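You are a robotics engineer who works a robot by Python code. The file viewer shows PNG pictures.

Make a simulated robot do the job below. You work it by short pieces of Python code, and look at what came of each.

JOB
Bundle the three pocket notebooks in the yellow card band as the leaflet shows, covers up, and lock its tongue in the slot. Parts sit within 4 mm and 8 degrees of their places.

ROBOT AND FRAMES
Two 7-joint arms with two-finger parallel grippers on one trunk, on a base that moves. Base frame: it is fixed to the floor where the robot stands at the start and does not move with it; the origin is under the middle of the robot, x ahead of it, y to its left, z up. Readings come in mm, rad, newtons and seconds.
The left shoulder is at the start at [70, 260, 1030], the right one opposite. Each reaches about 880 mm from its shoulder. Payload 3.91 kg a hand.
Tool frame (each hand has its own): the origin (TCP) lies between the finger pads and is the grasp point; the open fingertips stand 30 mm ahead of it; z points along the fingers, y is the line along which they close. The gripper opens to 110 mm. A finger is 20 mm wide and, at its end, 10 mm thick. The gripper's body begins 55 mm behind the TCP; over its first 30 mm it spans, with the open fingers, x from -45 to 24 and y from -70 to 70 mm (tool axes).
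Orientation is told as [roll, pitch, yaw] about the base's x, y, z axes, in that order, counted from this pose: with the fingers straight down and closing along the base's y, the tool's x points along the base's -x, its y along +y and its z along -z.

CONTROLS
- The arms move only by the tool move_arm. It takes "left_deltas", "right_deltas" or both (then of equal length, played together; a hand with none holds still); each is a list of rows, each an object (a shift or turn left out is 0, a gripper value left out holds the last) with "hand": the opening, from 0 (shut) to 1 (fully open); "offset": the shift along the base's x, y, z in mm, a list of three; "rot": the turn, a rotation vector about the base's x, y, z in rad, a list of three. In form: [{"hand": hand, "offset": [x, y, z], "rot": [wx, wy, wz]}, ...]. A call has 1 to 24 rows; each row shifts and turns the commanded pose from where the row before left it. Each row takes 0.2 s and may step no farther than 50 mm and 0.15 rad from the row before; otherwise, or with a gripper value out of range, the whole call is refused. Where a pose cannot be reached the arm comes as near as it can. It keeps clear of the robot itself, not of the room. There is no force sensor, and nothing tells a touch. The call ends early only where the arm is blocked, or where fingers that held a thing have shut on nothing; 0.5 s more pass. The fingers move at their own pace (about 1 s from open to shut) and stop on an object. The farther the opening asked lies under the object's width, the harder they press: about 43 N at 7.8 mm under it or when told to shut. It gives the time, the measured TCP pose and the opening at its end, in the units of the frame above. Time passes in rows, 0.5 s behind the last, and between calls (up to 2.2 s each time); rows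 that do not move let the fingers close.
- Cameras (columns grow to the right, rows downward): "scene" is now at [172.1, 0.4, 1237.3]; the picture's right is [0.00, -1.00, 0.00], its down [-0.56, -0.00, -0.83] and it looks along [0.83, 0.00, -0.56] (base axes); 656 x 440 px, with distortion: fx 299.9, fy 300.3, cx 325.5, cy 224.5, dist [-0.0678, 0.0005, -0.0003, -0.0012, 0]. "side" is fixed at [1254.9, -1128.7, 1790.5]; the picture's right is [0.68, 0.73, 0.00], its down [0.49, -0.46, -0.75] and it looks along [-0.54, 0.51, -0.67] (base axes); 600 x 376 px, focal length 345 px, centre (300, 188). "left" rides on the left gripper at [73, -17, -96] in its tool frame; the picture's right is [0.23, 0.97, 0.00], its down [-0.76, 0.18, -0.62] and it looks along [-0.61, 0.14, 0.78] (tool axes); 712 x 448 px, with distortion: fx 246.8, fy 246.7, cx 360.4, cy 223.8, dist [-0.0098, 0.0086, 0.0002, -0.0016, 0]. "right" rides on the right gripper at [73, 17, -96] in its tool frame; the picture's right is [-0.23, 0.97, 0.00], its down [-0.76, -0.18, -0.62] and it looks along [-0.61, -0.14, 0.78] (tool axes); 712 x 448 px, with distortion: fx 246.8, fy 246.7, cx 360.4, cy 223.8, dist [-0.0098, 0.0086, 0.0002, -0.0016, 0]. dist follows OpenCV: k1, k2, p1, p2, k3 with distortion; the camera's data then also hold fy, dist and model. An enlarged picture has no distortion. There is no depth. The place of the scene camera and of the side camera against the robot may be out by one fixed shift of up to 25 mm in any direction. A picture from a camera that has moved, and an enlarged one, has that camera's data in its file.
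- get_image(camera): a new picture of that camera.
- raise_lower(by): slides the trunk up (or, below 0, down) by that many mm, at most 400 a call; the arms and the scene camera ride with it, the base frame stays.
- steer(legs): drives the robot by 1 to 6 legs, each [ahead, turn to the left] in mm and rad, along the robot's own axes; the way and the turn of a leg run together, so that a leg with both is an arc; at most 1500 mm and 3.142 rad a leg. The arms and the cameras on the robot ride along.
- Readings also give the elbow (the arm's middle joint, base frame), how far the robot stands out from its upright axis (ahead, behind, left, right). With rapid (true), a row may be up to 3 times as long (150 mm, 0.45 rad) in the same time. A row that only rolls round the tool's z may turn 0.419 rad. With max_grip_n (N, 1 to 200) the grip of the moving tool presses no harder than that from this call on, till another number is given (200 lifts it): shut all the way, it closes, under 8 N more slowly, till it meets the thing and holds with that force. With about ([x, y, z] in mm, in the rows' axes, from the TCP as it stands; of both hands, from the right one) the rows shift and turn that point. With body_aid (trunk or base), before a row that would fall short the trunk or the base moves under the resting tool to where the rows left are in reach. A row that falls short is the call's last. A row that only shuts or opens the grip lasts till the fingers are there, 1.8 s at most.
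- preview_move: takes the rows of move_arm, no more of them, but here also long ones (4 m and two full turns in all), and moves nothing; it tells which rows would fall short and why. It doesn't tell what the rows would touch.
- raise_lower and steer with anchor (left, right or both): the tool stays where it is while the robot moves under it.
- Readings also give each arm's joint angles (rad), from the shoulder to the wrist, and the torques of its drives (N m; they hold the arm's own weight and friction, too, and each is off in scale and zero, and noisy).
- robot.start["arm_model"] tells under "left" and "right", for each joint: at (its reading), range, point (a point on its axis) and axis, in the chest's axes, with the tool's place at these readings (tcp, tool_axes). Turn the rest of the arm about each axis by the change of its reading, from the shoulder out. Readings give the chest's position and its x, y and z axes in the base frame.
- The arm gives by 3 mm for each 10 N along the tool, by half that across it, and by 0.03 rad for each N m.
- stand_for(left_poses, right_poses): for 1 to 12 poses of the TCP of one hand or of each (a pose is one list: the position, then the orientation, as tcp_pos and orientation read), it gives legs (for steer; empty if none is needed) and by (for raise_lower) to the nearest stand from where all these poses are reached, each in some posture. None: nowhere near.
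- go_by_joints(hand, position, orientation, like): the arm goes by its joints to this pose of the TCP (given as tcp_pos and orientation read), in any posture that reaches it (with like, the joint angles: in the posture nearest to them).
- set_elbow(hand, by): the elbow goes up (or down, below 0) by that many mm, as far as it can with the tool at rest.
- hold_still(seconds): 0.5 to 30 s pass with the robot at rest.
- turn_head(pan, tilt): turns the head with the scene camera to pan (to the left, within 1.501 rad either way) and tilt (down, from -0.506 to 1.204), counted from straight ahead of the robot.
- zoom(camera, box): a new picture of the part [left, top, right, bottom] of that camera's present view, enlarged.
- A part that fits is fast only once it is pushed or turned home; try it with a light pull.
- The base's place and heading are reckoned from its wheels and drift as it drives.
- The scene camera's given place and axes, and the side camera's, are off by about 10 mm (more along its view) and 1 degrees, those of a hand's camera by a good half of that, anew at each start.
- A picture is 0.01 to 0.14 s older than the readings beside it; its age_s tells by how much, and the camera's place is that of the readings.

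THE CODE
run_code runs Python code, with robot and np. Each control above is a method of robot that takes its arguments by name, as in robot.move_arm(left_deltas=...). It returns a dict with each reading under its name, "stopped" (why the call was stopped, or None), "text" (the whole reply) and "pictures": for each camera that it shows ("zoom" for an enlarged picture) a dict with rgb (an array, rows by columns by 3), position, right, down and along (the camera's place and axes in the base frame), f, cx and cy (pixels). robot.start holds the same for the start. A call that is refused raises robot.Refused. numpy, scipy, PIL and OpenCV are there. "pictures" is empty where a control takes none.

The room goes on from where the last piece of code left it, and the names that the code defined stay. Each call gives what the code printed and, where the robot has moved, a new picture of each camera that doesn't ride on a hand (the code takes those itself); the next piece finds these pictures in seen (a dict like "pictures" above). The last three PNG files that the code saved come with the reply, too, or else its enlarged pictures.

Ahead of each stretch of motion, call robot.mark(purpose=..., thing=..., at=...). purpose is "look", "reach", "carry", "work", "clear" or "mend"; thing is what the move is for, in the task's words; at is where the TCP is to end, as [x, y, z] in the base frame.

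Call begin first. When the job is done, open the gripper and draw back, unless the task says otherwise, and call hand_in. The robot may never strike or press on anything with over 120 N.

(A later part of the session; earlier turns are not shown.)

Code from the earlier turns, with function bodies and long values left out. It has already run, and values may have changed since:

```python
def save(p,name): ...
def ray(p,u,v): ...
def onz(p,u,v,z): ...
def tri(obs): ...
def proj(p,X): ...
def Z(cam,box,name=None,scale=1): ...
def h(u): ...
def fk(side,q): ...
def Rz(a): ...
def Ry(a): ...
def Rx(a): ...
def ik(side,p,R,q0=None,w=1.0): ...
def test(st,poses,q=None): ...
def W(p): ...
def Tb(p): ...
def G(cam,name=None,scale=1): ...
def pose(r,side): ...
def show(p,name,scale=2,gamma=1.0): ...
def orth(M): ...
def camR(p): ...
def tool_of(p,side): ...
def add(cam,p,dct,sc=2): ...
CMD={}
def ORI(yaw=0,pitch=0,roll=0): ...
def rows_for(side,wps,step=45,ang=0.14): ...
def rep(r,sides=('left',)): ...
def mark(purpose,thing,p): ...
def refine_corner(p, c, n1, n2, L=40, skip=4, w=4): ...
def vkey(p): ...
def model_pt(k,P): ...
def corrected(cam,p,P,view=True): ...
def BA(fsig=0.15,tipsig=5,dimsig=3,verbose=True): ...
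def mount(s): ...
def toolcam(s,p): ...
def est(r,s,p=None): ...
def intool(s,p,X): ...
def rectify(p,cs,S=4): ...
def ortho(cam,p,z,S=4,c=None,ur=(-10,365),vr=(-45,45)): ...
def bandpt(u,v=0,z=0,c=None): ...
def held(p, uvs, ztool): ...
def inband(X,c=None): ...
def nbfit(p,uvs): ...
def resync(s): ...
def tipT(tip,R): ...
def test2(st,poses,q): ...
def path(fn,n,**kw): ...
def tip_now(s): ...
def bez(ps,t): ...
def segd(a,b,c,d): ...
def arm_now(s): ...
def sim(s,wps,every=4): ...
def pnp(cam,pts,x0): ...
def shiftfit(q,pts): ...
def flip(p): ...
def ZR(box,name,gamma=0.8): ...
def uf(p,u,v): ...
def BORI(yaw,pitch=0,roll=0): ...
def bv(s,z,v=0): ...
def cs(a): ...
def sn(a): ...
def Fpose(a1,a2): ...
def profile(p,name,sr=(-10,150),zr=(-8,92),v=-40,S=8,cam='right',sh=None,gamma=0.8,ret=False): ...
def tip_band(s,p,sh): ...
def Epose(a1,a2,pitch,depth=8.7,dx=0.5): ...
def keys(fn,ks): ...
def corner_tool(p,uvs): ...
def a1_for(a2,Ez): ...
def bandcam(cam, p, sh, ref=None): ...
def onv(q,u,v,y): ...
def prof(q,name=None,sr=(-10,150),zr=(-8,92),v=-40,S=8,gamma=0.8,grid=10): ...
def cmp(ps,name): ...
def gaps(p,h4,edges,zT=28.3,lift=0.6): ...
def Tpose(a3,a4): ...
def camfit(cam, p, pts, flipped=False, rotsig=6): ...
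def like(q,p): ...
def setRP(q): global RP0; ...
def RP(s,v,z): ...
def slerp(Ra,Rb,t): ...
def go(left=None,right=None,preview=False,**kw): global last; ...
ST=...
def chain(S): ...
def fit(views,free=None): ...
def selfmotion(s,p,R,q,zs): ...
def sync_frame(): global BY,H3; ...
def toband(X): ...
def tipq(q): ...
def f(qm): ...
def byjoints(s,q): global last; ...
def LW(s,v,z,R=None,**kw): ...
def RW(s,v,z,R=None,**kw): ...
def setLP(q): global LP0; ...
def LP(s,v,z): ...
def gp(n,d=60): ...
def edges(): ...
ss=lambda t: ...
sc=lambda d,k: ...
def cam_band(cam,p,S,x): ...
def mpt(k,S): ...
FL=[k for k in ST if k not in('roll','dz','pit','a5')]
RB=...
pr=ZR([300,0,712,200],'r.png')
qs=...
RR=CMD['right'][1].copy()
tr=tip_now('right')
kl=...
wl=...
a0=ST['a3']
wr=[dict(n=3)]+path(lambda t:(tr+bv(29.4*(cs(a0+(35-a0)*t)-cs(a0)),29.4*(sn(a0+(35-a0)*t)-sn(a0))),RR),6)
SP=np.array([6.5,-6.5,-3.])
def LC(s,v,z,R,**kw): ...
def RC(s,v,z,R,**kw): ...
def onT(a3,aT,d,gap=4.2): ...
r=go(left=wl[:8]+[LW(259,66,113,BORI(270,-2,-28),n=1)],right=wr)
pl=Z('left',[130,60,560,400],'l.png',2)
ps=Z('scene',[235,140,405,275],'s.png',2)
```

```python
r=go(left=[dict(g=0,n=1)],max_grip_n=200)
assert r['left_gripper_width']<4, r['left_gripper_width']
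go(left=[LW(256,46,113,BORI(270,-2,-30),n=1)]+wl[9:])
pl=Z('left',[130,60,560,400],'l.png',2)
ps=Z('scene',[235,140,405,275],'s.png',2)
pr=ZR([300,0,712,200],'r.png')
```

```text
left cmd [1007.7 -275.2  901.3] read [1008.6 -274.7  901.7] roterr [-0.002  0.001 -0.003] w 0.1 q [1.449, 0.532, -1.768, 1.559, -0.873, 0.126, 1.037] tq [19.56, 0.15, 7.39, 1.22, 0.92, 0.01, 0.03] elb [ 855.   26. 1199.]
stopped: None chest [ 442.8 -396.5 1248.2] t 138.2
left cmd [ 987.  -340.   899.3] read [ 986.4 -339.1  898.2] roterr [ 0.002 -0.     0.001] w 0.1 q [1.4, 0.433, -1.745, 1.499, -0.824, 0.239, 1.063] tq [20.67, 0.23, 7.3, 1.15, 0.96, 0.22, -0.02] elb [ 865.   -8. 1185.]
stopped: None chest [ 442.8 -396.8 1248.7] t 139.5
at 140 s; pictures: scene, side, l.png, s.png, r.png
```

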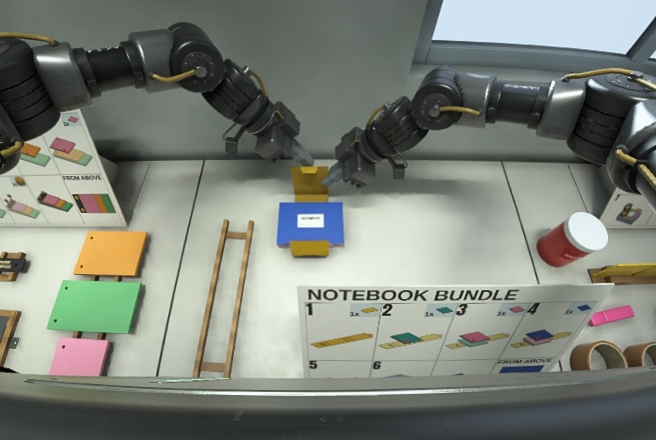

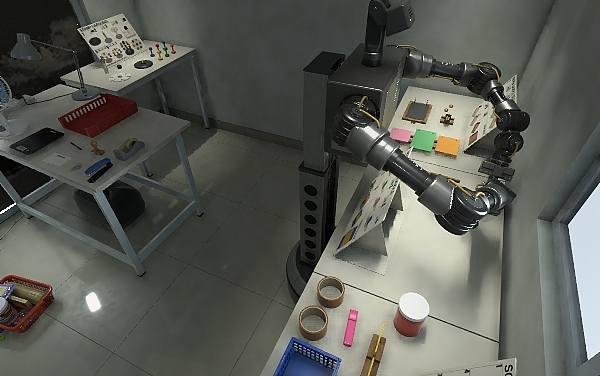

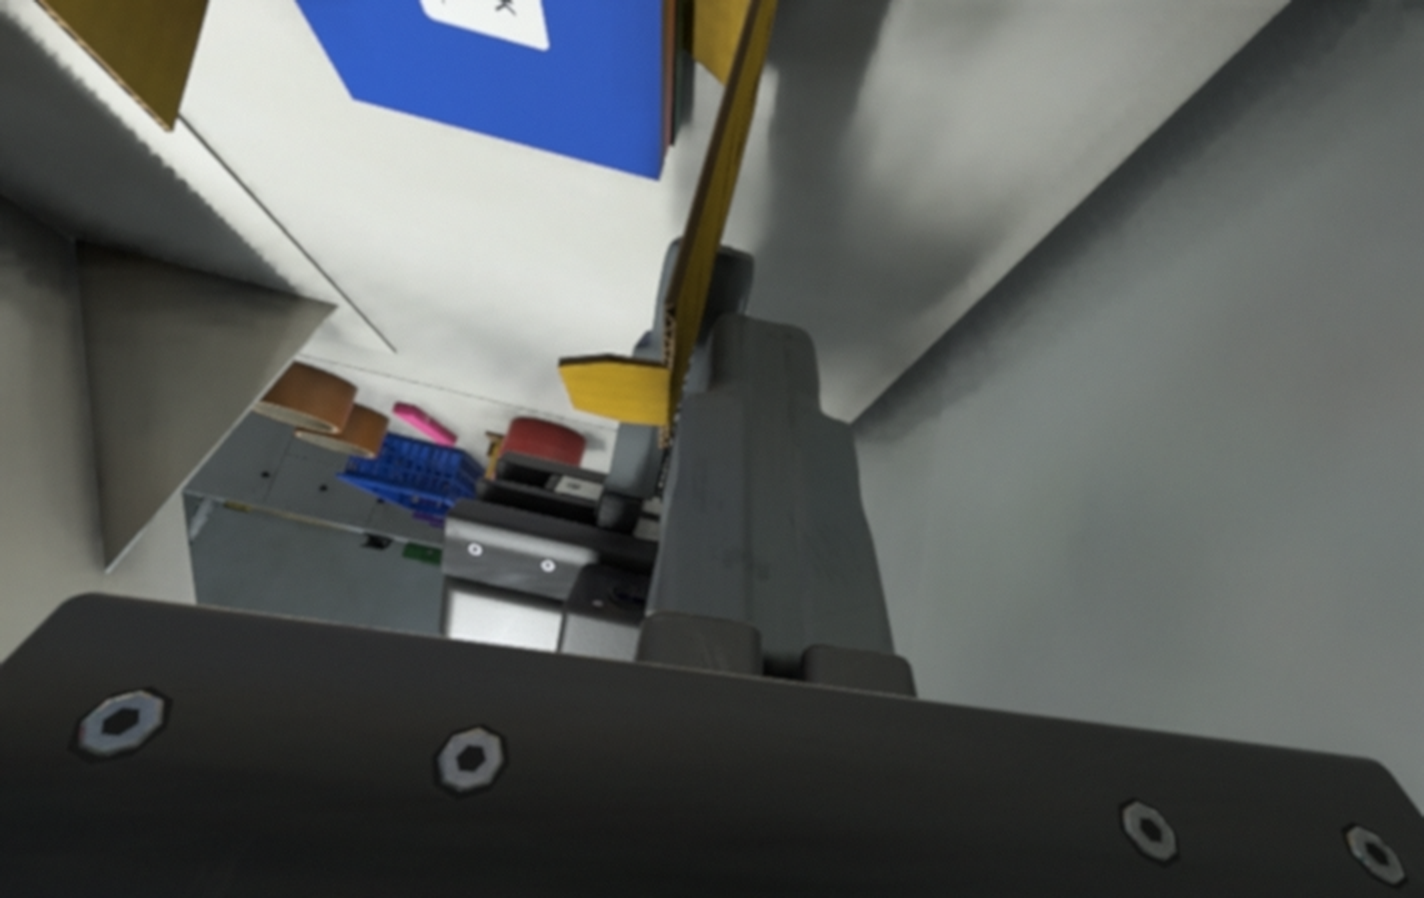

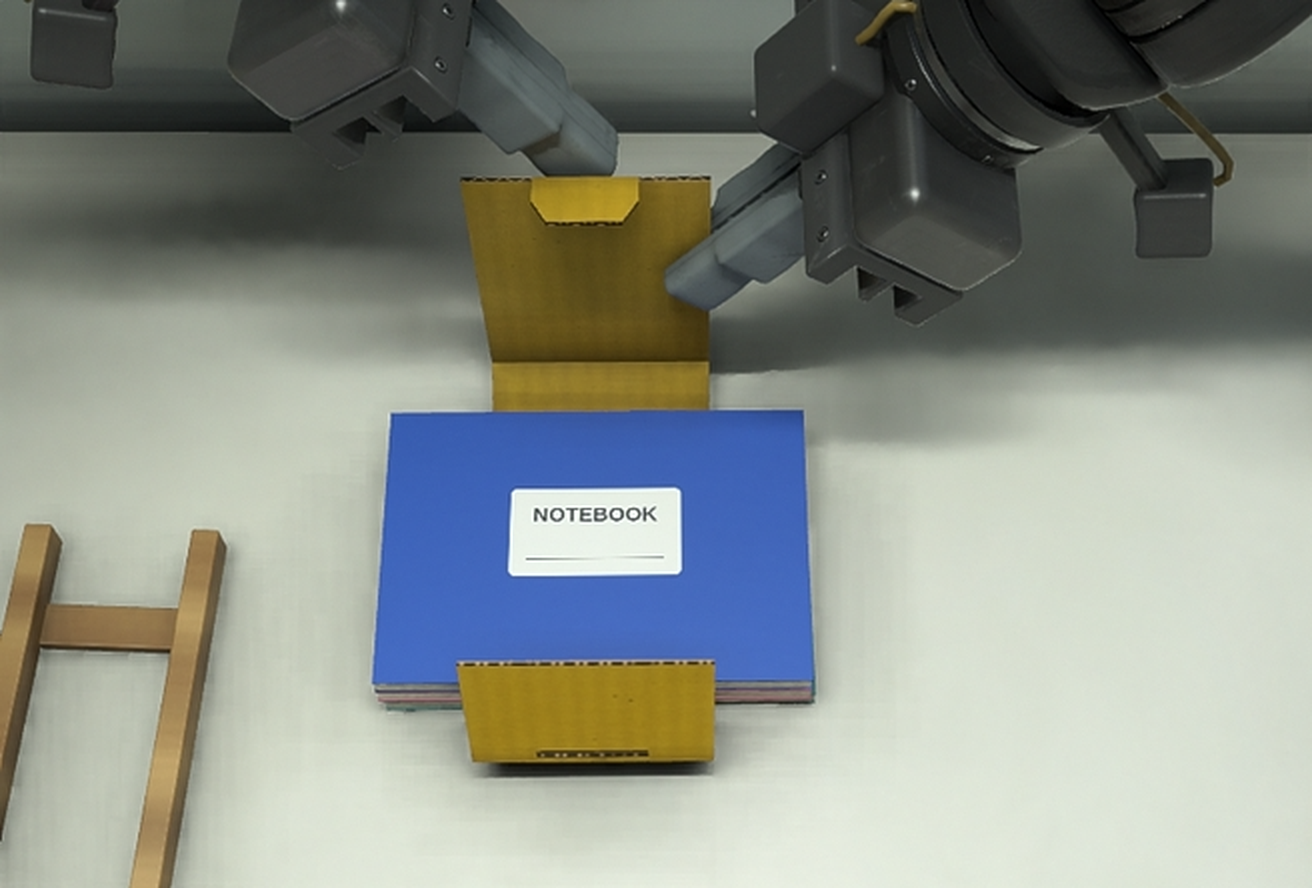

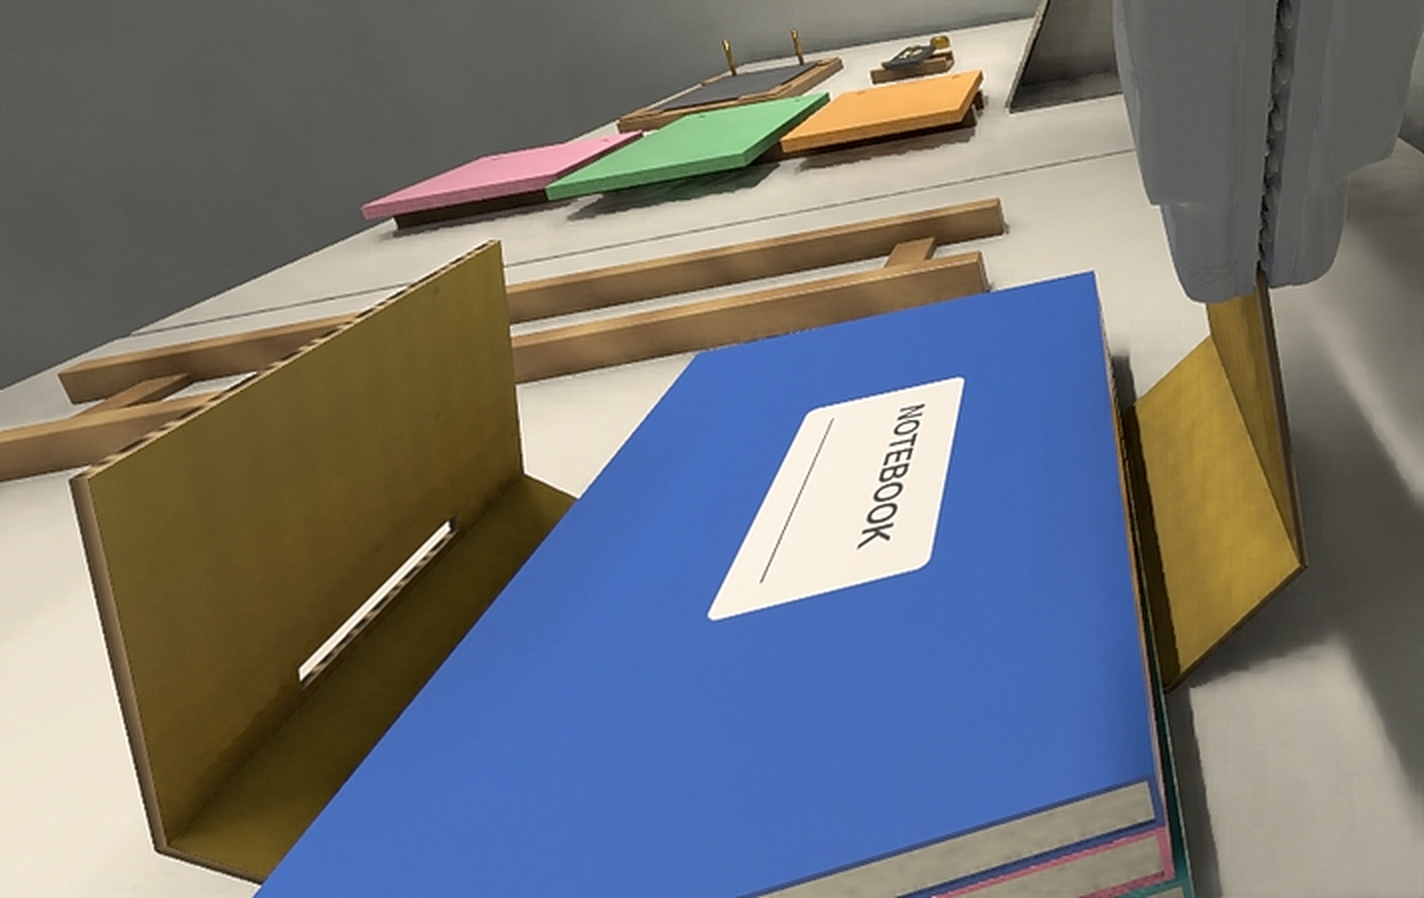

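```python
ST['a3']=34;ST['a4']=56.5
def chain(S):
    h2=np.array([82.4,-0.9]); h3=np.array([196.7,-0.9]); a2=S['a2']; aF=a2+S['a1']; a3=S['a3']; aT=a3+S['a4']; aG=aT+S['a5']
    dl=lambda a:np.array([-cs(a),sn(a)]); dr=lambda a:np.array([cs(a),sn(a)])
    h1=h2+27.2*dl(a2); h4=h3+29.4*dr(a3); h5=h4+109.2*dr(aT)
    return {'h2':(h2,dl(90+a2/2)),'h3':(h3,dr(90+a3/2)),'h1':(h1,dl(90+(a2+aF)/2)),'F':(h1+55.3*dl(aF),dl(90+aF)),'so':(h1+3*dl(aF),dl(90+aF)),'si':(h1+7*dl(aF),dl(90+aF)),
            'h4':(h4,dr(90+(a3+aT)/2)),'h5':(h5,dr(90+aT)),'G':(h5+19.3*dr(aG),dr(90+aG)),'Gm':(h5+10*dr(aG),dr(90+aG))}
def pc(): print({k:v[0].round(1).tolist() for k,v in chain(ST).items()})
qs=fit([('left',pl,False,{'h5:L:m':(671,306),'h5:R:m':(664,447),'G:L:o':(558,365),'G:R:o':(572,407),'G0:R:o':(665,425),'b:FR:1':(659,180),'b:NR:1':(353,98),'F:R:m':(171,129)}),
 ('scene',ps,False,{'h5:L:m':(460,180),'h5:R:m':(711,178),'G:L:m':(545,224),'G:R:m':(623,224),'h4:L:i':(493,362),'h4:R:i':(709,362),'b:FL:1':(391,413),'b:FR:1':(803,410),'b:NL:1':(372,684),'b:NR:1':(813,681),'F:L:m':(456,663),'F:R:m':(716,662),'h1:L:o':(472,762),'h1:R:o':(714,761),'t:NL:0':(386,711),'t:NR:0':(814,702)}),
 ('right',pr,True,{'b:FR:1':(1154,772),'b:FL:1':(1094,271),'b:NL:1':(696,352),'p:FR:1':(1166,826),'p:FR:0':(1176,878),'t:FR:1':(1192,876),'h4:R:i':(1300,564),'h4:L:i':(1211,333),'h1:R:i':(167,847),'h1:L:i':(524,474),'F:L:i':(500,243),'F:R:i':(88,478),'si:R:i':(298,670),'so:R:i':(303,690),'si:L:i':(457,515),'so:L:i':(459,530)})],free=FL+['a5'])
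pc(); edges(); sync_frame(); setLP(qs[0]); setRP(qs[2]); print(LP0,RP0, qs[0]['tip']+qs[0]['Rt']@SP)
```

```text
x=946.4(0.9) y=-355.4(1.0) yaw=-0.5(0.2) a1=57.0(0.7) a2=45.1(0.7) a3=34.8(0.7) a4=55.8(0.7) ts=-0.2(0.3) tv=-0.3(0.3) ty=0.8(0.2) ps=-1.2(20.7) pv=0.6(14.7) py=0.1(16.0) bs=-1.3(0.3) bv=0.7(0.2) by=0.2(0.1) a5=83.5(0.8)
left [-0.3  1.   0.6 -7.   1.5  1.3] tip [235.4  -0.2 112.7] rms 0.5 []
scene [ 0.  -0.6  0.7 -3.7 -2.7 -0.9] tip  rms 0.4 []
right [ 0.3 -1.   0.2 -3.3 -2.2 -0.7] tip [219.8 -32.3  69.8] rms 0.4 []
{'h2': [82.4, -0.9], 'h3': [196.7, -0.9], 'h1': [63.2, 18.4], 'F': [74.7, 72.4], 'so': [63.8, 21.3], 'si': [64.6, 25.2], 'h4': [220.8, 15.9], 'h5': [219.7, 125.1], 'G': [200.5, 127.1], 'Gm': [209.7, 126.1]}
t far edge at v=-40,+40: [np.float64(195.4), np.float64(194.2)] near edge at v=-17,17 [np.float64(90.0), np.float64(89.5)] v -0.3
p far edge at v=-40,+40: [np.float64(193.9), np.float64(193.7)] near edge at v=-17,17 [np.float64(88.9), np.float64(88.8)] v 0.6
b far edge at v=-40,+40: [np.float64(193.8), np.float64(193.6)] near edge at v=-17,17 [np.float64(88.8), np.float64(88.7)] v 0.7
left rot err deg [-0.29  0.06  0.13]
[ 748.86  -354.783  762.128] [ 748.312 -352.43   761.694] [229.151   7.124 111.831]
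at 140 s; pictures: none, as the robot has not moved
```

```python
wr=[dict(n=1),dict(g=24,n=1),dict(n=2)]+[RW(*p,n=1,**({'g':0} if i==2 else {})) for i,p in enumerate([(220,-48,76),(218,-68,80),(196,-82,78),(160,-86,74),(122,-86,67),(85,-84,60),(56,-77,52),(43,-62,46),(42,-45,43),(45,-32,42),(50,-27,41)])]
wl=[LW(233,-1,111,n=1)]
mark('reach','slot flap of the card band',wr[-1]['p'])
go(left=wl,right=wr)
ps=Z('scene',[235,150,405,285],'s.png',2)
pl=Z('left',[130,0,560,340],'l.png',2)
pr=ZR([130,80,530,340],'r.png')
```

```text
left cmd [ 984.6 -340.8  897.6] read [ 985.  -340.1  896.6] roterr [ 0.002 -0.002  0.002] w 0.1 q [1.396, 0.435, -1.744, 1.51, -0.824, 0.23, 1.068] tq [20.37, 0.4, 7.38, 1.52, 1.04, 0.18, 0.05] elb [ 866.   -9. 1179.]
right cmd [ 797.9 -398.7  826.1] read [ 799. -399.  826.] roterr [-0.006  0.004  0.001] w 0.0 q [1.089, 0.45, -1.784, 2.011, -0.62, -0.421, 1.173] tq [12.48, 0.62, 4.71, 3.32, 1.04, 0.23, -0.16] elb [ 820. -797. 1078.]
stopped: None chest [ 442.8 -396.5 1248.1] t 143.3
at 143 s; pictures: scene, side, s.png, l.png, r.png
```

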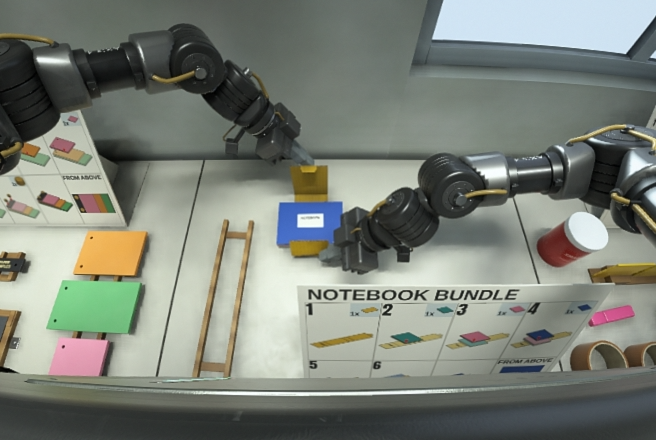

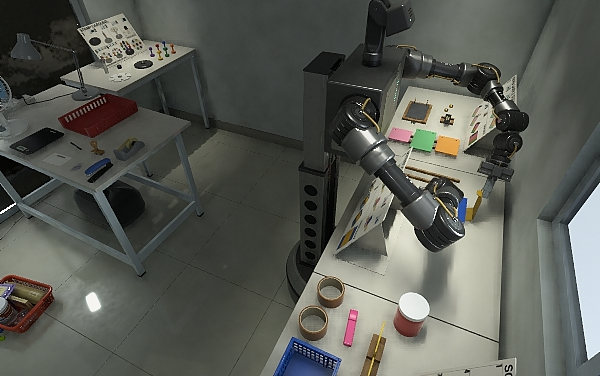

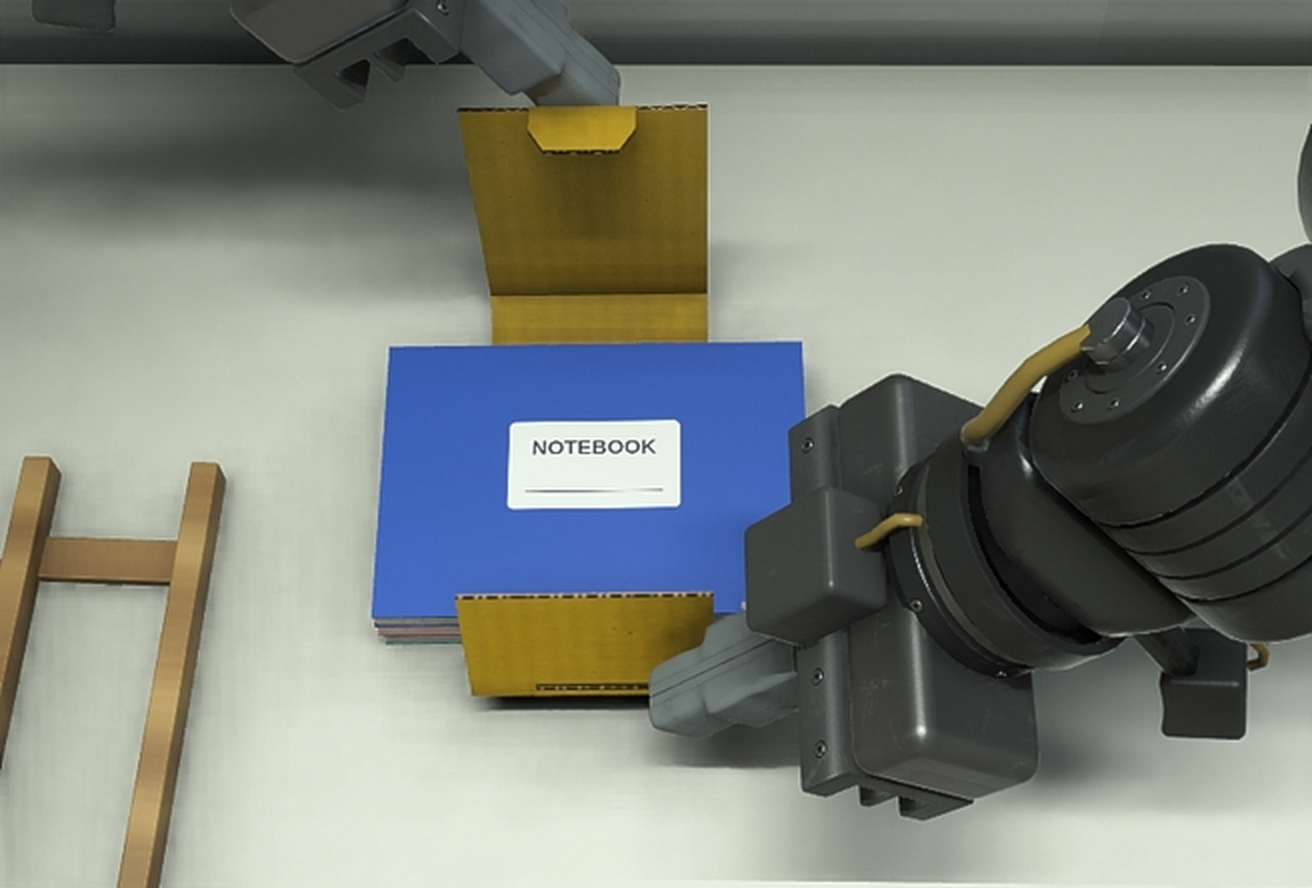

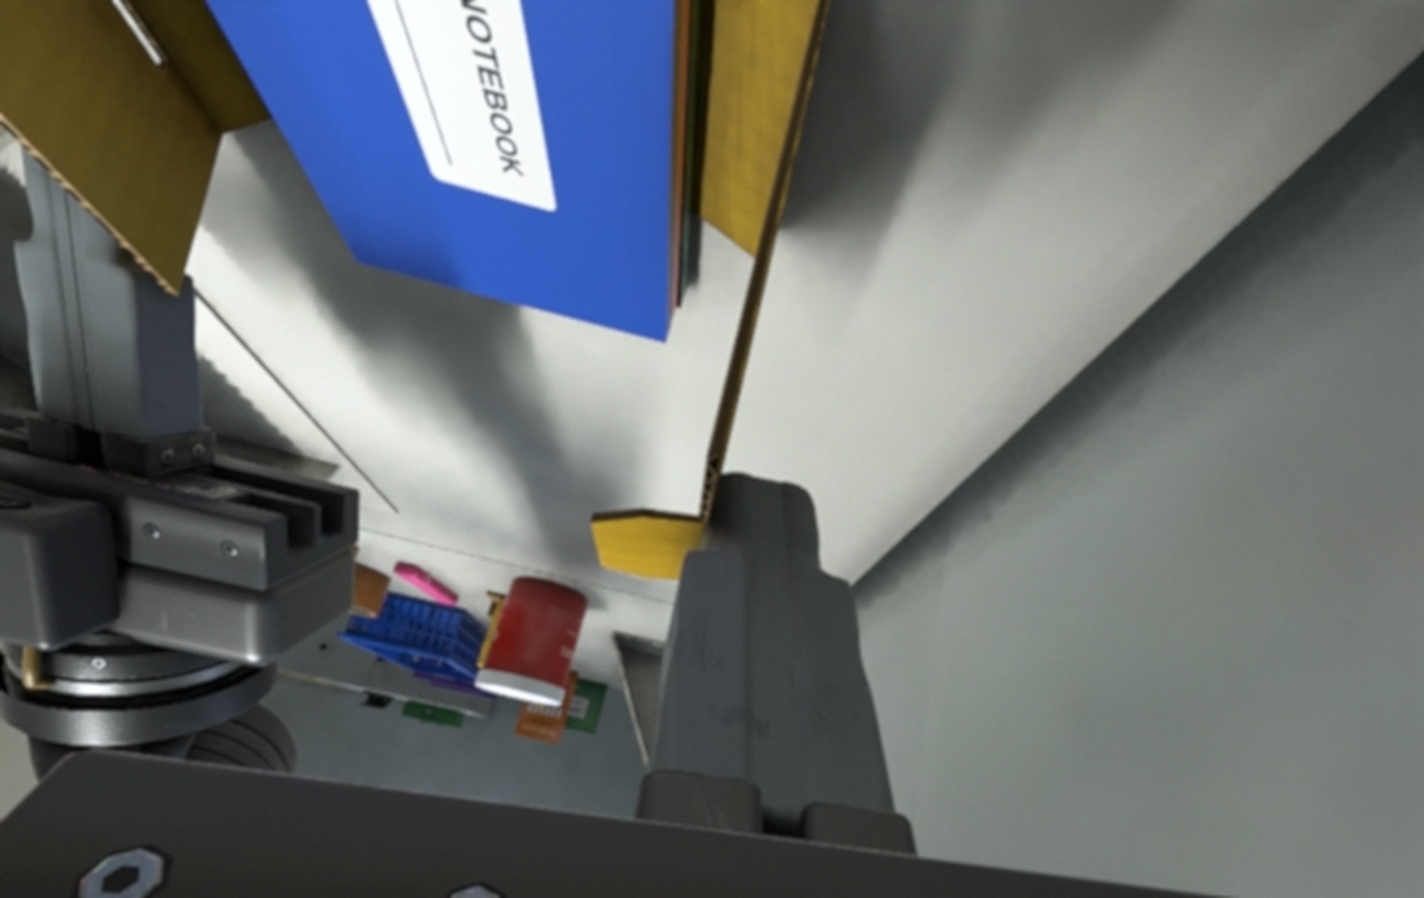

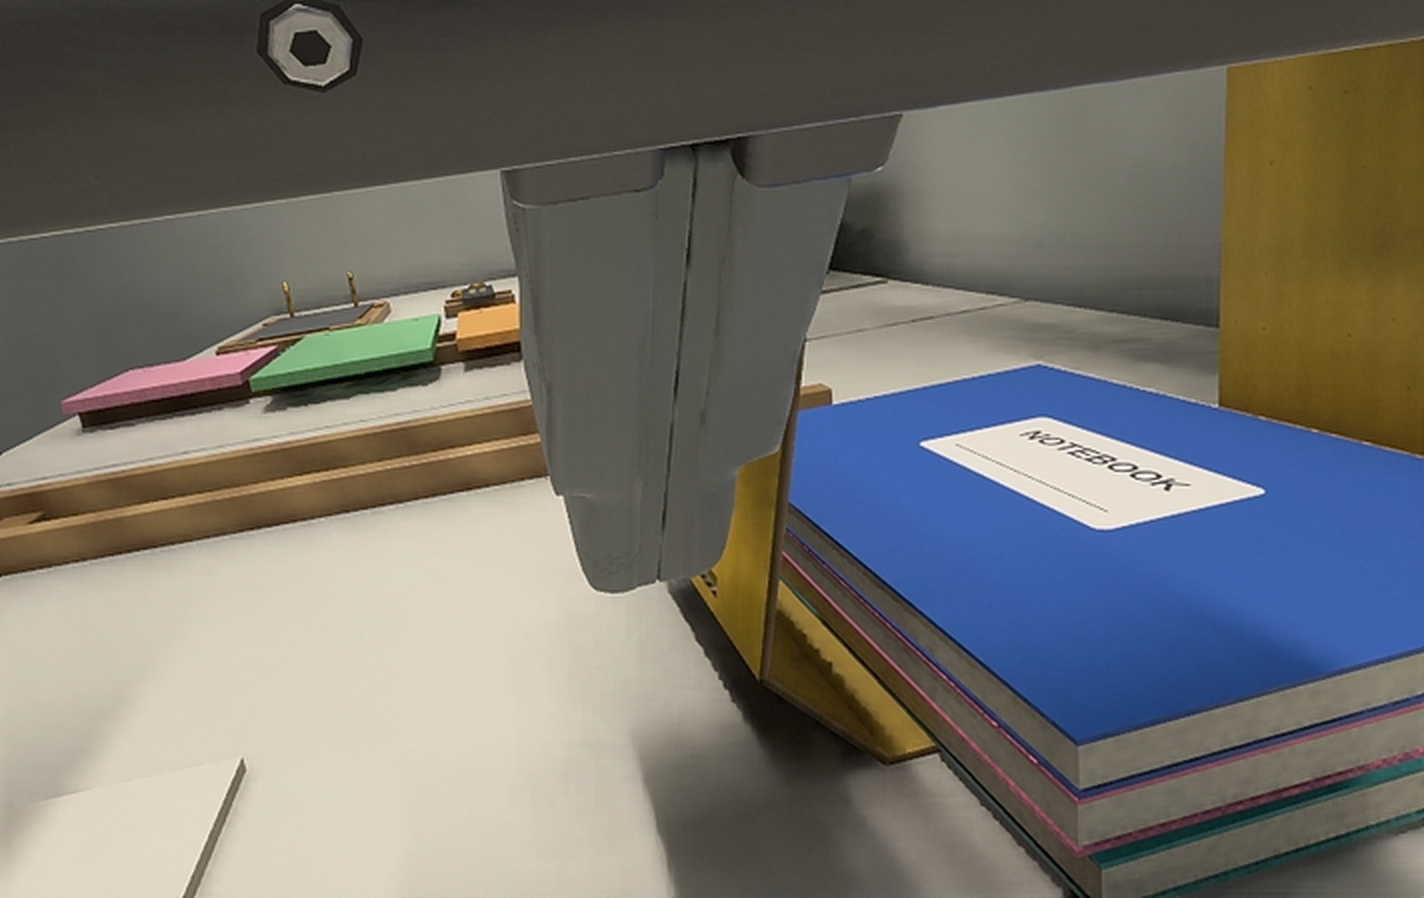

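```python
qs=fit([('left',pl,False,{'h5:L:m':(714,460),'G:L:o':(590,521),'G:R:o':(601,565),'b:FR:1':(665,342),'b:NR:1':(357,260),'F:R:m':(178,293),'h1:R:i':(224,133)}),
 ('scene',ps,False,{'h5:L:m':(457,110),'h5:R:m':(708,105),'G:L:m':(542,153),'G:R:m':(620,151),'h4:L:i':(491,295),'h4:R:i':(707,293),'b:FL:1':(389,347),'b:FR:1':(802,342),'b:NL:1':(371,618),'F:L:m':(455,597),'F:R:m':(714,594),'h1:L:o':(472,696),'t:NL:0':(386,644)}),
 ('right',pr,True,{'b:NR:1':(1078,739),'b:FL:1':(1037,364),'b:NR:0':(1080,797),'p:NR:1':(1076,799),'p:NR:0':(1079,855),'t:NR:1':(1101,862),'h1:R:m':(765,681),'h2:R:m':(887,762)})],free=FL+['a5'])
pc(); edges(); sync_frame(); setLP(qs[0]); setRP(qs[2]); print(LP0,RP0, qs[0]['tip']+qs[0]['Rt']@SP, qs[2]['tip']+qs[2]['Rt']@SP)
```

```text
x=946.2(0.9) y=-353.6(1.1) yaw=-0.1(0.2) a1=56.7(0.8) a2=46.2(0.7) a3=30.2(1.6) a4=58.9(1.7) ts=0.2(0.4) tv=-0.4(0.4) ty=0.5(0.3) ps=-1.0(20.7) pv=0.9(14.6) py=0.1(16.0) bs=-0.6(0.3) bv=0.7(0.3) by=-0.0(0.2) a5=85.6(1.2)
left [ 0.5  1.2  0.8 -0.6 -0.7  1.1] tip [233.5  -2.9 111.4] rms 0.3 []
scene [0.4 0.2 0.8 0.  4.3 1.4] tip  rms 0.5 []
right [-0.5 -1.3  1.2  2.   0.7 -2.1] tip [ 50.6 -27.2  41.4] rms 0.5 []
{'h2': [82.4, -0.9], 'h3': [196.7, -0.9], 'h1': [63.6, 18.7], 'F': [76.0, 72.6], 'so': [64.3, 21.7], 'si': [65.1, 25.6], 'h4': [222.1, 13.9], 'h5': [223.9, 123.1], 'G': [204.6, 124.9], 'Gm': [213.9, 124.0]}
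t far edge at v=-40,+40: [np.float64(195.6), np.float64(194.9)] near edge at v=-17,17 [np.float64(90.4), np.float64(90.1)] v -0.4
p far edge at v=-40,+40: [np.float64(194.1), np.float64(193.9)] near edge at v=-17,17 [np.float64(89.0), np.float64(89.0)] v 0.9
b far edge at v=-40,+40: [np.float64(194.4), np.float64(194.4)] near edge at v=-17,17 [np.float64(89.4), np.float64(89.4)] v 0.7
left rot err deg [ 0.02 -0.    0.09]
[ 748.33  -354.652  761.773] [ 747.537 -352.636  761.307] [227.318   4.486 110.541] [ 57.036 -34.153  39.679]
at 143 s; pictures: none, as the robot has not moved
```

```python
def onF(a2,a1,d,gap=4.2):
    aF=a2+a1; return np.array([82.4-27.2*cs(a2)-d*cs(aF)-gap*sn(aF),-0.9+27.2*sn(a2)+d*sn(aF)-gap*cs(aF)])
def RF(a2,a1,d,v=-34): p=onF(a2,a1,d); return RC(p[0],v,p[1],RR,n=1)
def LT(a3,aT,d,pit,roll,v=4.5,n=1): p=onT(a3,aT,d); return LC(p[0],v,p[1],BORI(270,pit,roll),n=n)
print(onF(46,57,20.5),onT(30.2,89.1,96.6))
wr=[RF(*k) for k in[(46,57,20.5),(53,60,20),(60,63,19.5),(67,66,19)]]
mark('work','slot flap of the card band',RF(86,91,16.5)['p'])
go(right=wr)
ps=Z('scene',[235,150,405,285],'s.png',2)
pl=Z('left',[130,0,560,340],'l.png',2)
pr=ZR([130,80,530,340],'r.png')
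```

```text
[64.024 39.585] [227.826 110.411]
right cmd [ 822.5 -398.6  827.3] read [ 824.2 -397.9  826.3] roterr [-0.006  0.004  0.001] w 0.0 q [1.108, 0.443, -1.766, 1.944, -0.63, -0.353, 1.157] tq [13.34, -0.52, 5.48, 2.4, 1.0, 0.08, -0.21] elb [ 826. -796. 1083.]
stopped: None chest [ 442.6 -396.6 1248.2] t 144.6
at 145 s; pictures: scene, side, s.png, l.png, r.png
```

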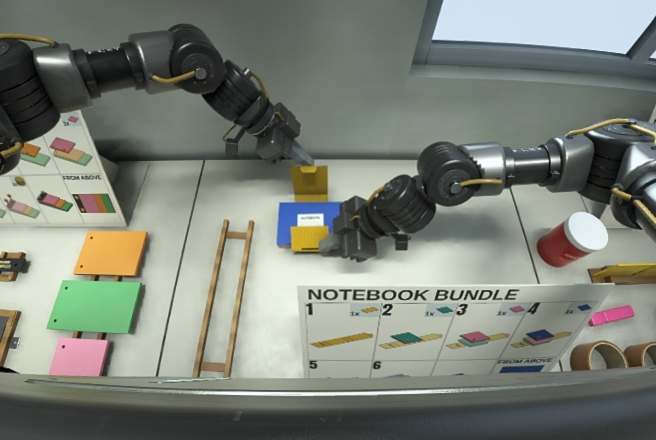

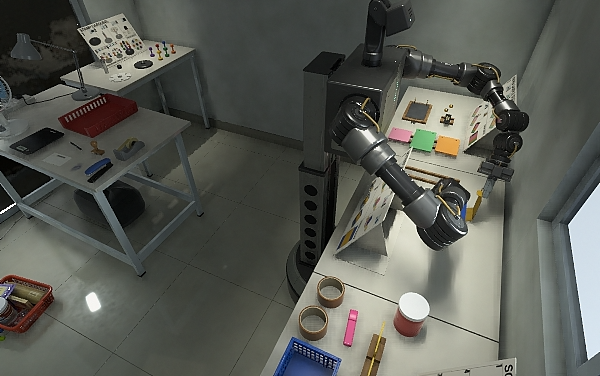

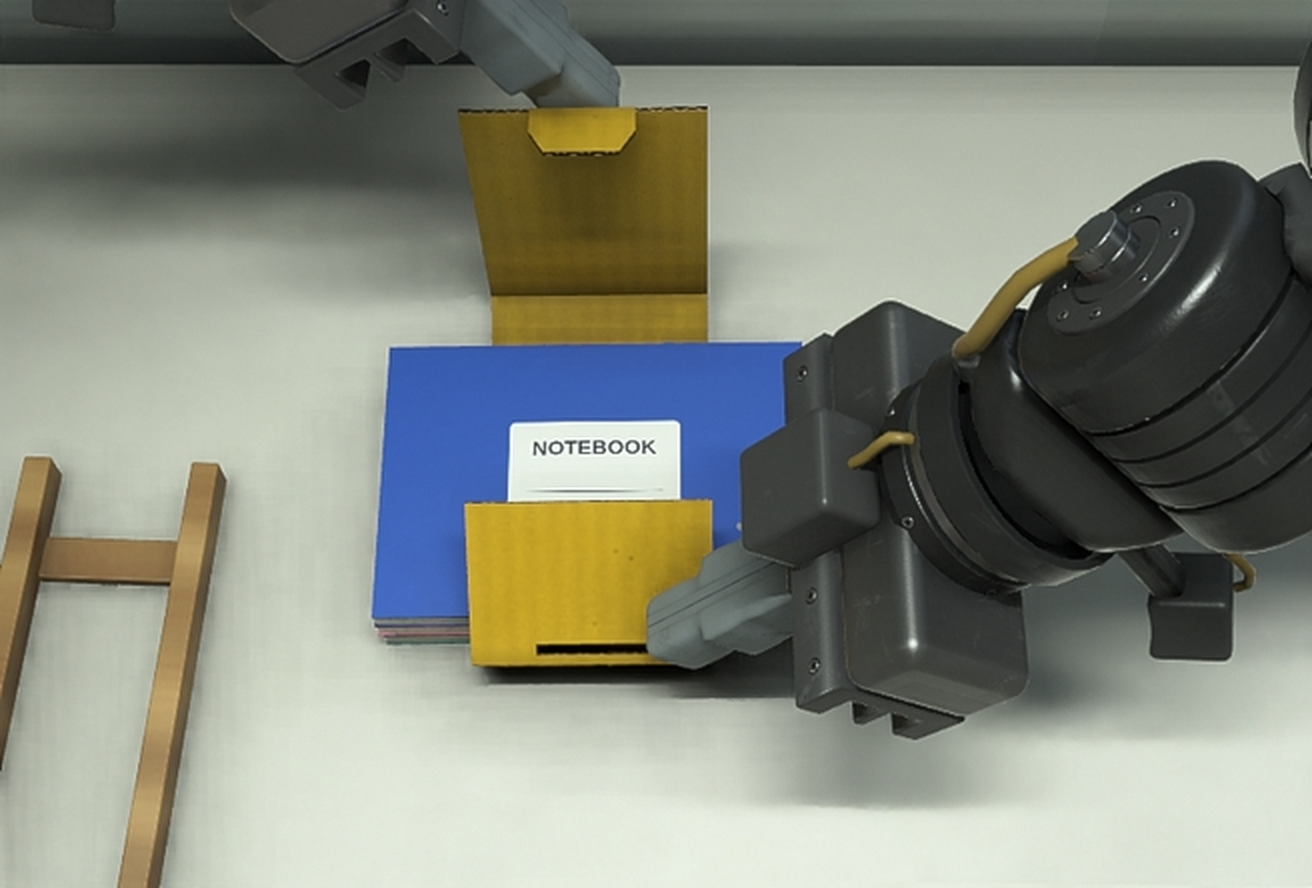

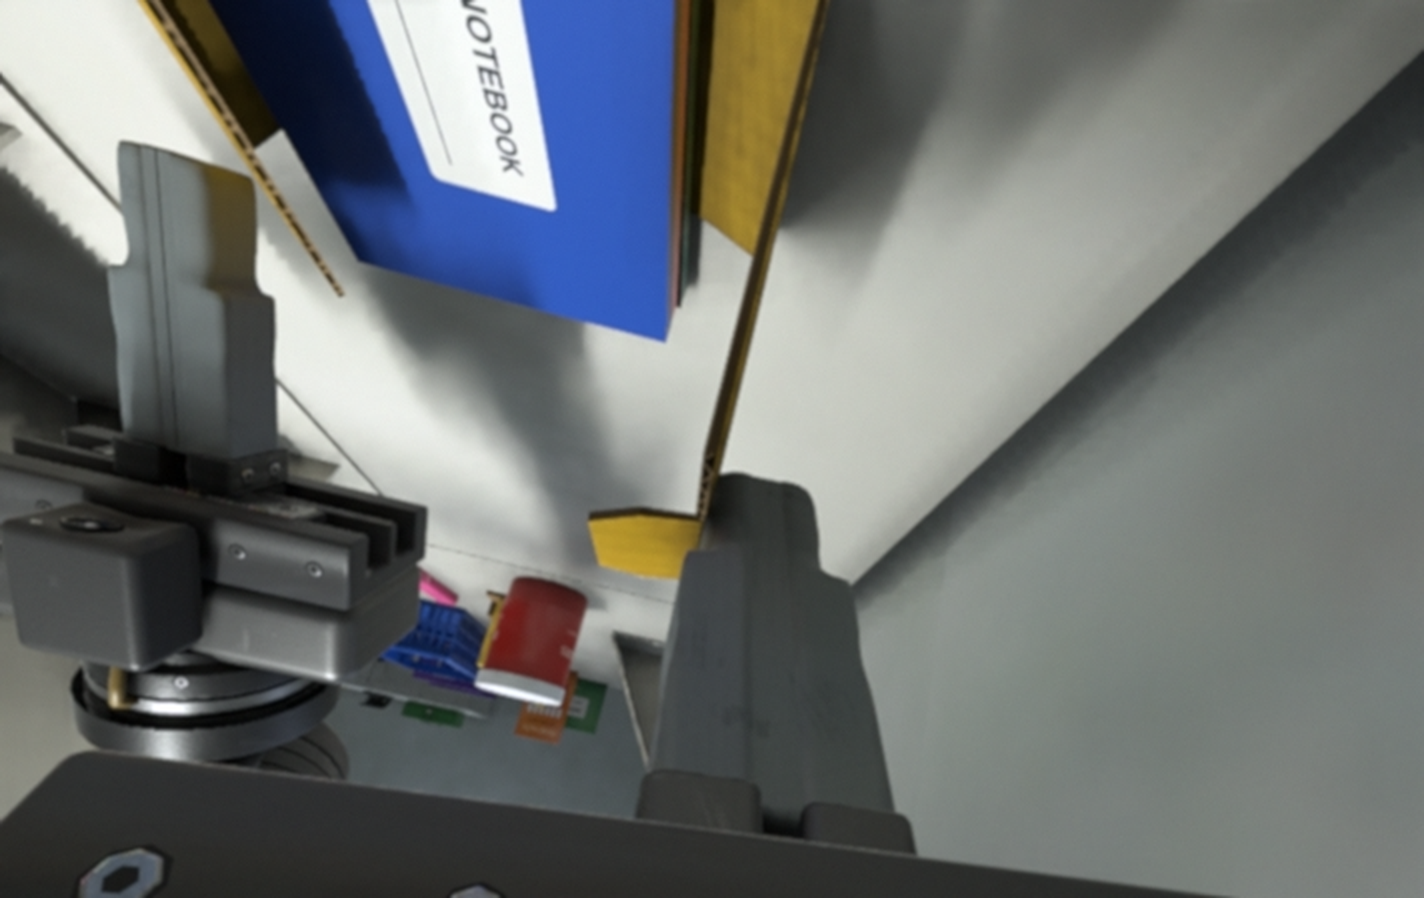

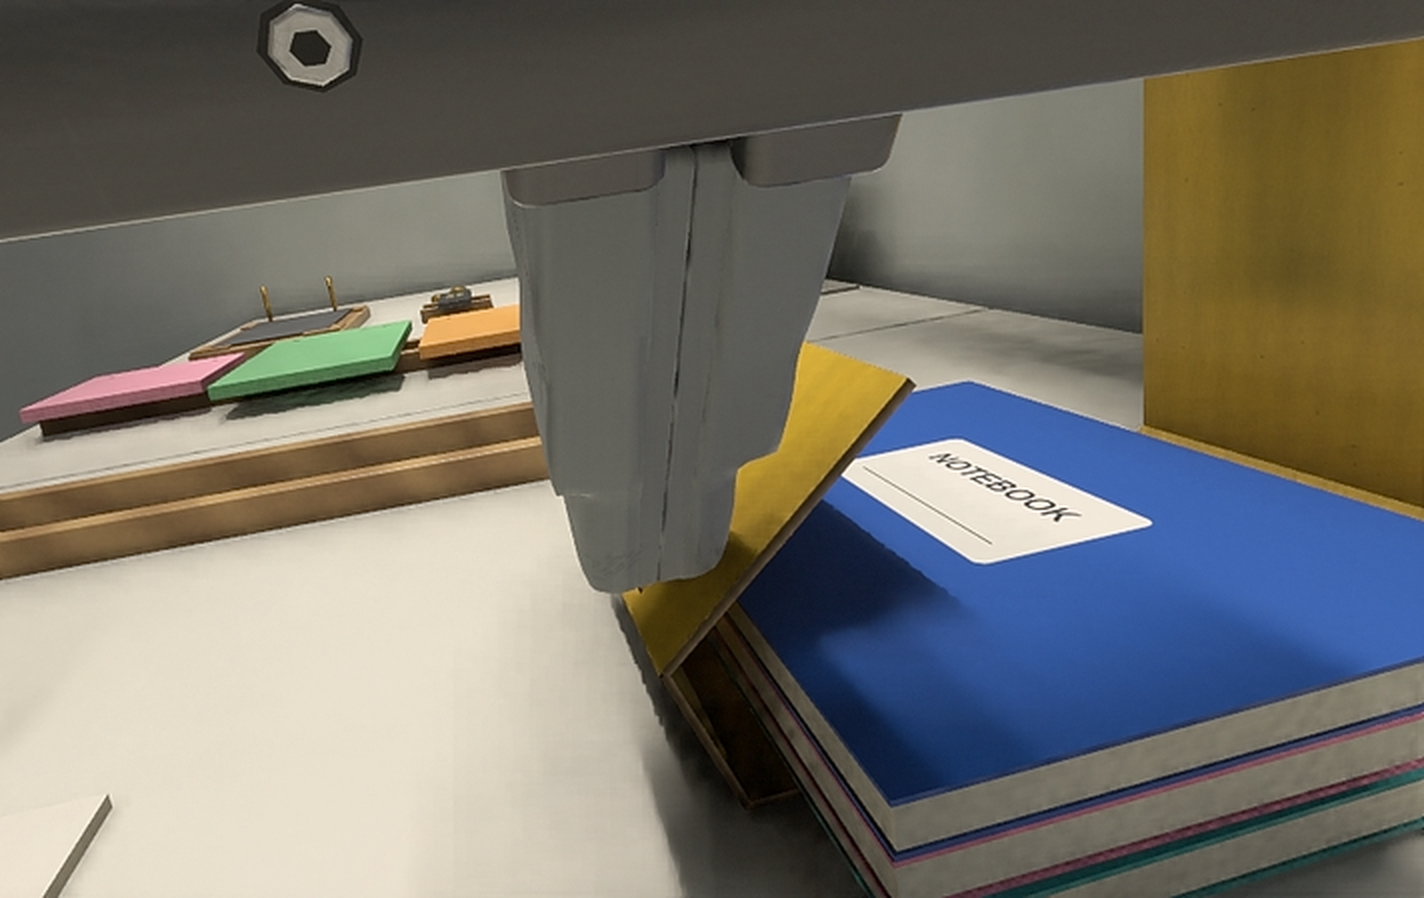

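```python
ST['a2']=67;ST['a1']=66
BD=['x','y','yaw','a1','a2','a3','a4','a5']
qs=fit([('left',pl,False,{'h5:L:m':(710,455),'G:L:o':(587,520),'G:R:o':(598,564),'b:FR:1':(665,342),'b:NR:1':(357,260),'F:R:m':(341,295)}),
 ('scene',ps,False,{'h5:L:m':(457,112),'h5:R:m':(708,107),'G:L:m':(542,155),'G:R:m':(620,153),'h4:L:i':(491,296),'h4:R:i':(707,293),'b:FL:1':(389,348),'b:FR:1':(802,342),'b:NL:1':(371,618),'F:L:m':(465,504),'F:R:m':(712,500),'h1:L:o':(472,665),'t:NL:0':(386,644)}),
 ('right',pr,True,{'b:NR:1':(889,804),'b:FL:1':(970,381),'b:NR:0':(893,863),'h1:R:m':(665,676),'h2:R:m':(749,805),'F:R:m':(911,383),'h4:L:i':(1143,426)})],free=BD)
pc(); print(qs[0]['tip']+qs[0]['Rt']@SP, qs[2]['tip']+qs[2]['Rt']@SP,onF(67,66,19))
assert abs(ST['a2']-67)<7 and abs(ST['a1']-66)<9
wr=[RF(*k) for k in[(74,71,18.3),(79,77,17.7),(83,83,17.2),(85,88,16.8),(86,90,16.5)]]
wl=[LT(*k) for k in[(35,94,96.3,4,-36),(41,101,96,3,-38),(48,110,95.5,2,-40),(55,119,95,1,-42),(61,128,94.5,0,-44),(66,136,94,0,-45),(69,141,93.7,0,-45)]]
go(left=wl,right=wr)
ps=Z('scene',[235,165,395,280],'s.png',2)
pl=Z('left',[130,0,560,340],'l.png',2)
pr=ZR([130,80,530,340],'r.png')
```

```text
x=945.7(0.9) y=-353.6(1.0) yaw=-0.2(0.2) a1=70.5(0.5) a2=68.0(0.4) a3=28.6(1.0) a4=61.1(1.0) a5=83.6(1.0)
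left [-0.   0.8  0.5 -0.9  0.6 -0.3] tip [233.6  -3.2 111. ] rms 0.3 []
scene [-0.1  0.3  0.7  0.3  1.6 -2.1] tip  rms 0.4 []
right [ 0.  -0.8  1.4 -3.8 -3.   1.8] tip [ 73.8 -27.2  42.7] rms 0.4 []
{'h2': [82.4, -0.9], 'h3': [196.7, -0.9], 'h1': [72.2, 24.3], 'F': [113.6, 61.0], 'so': [74.4, 26.3], 'si': [77.4, 29.0], 'h4': [222.5, 13.2], 'h5': [223.3, 122.3], 'G': [204.1, 124.6], 'Gm': [213.3, 123.5]}
[227.355   4.204 110.238] [ 80.322 -34.149  41.035] [81.658 40.898]
left cmd [ 891.9 -335.9  874.2] read [ 891.1 -334.8  873.9] roterr [-0.002 -0.001  0.004] w 0.1 q [1.194, 0.648, -1.707, 1.895, -0.583, -0.054, 1.051] tq [16.15, 0.78, 6.62, 3.49, 1.23, 0.27, 0.05] elb [ 815.   60. 1131.]
right cmd [ 837.6 -398.6  818. ] read [ 837.9 -398.5  818.3] roterr [-0.007  0.004  0.   ] w 0.0 q [1.103, 0.436, -1.761, 1.881, -0.62, -0.309, 1.119] tq [12.28, -0.17, 4.34, 2.15, 0.82, -0.01, -0.17] elb [ 823. -794. 1085.]
stopped: None chest [ 442.3 -396.6 1248.9] t 146.3
at 146 s; pictures: scene, side, s.png, l.png, r.png
```

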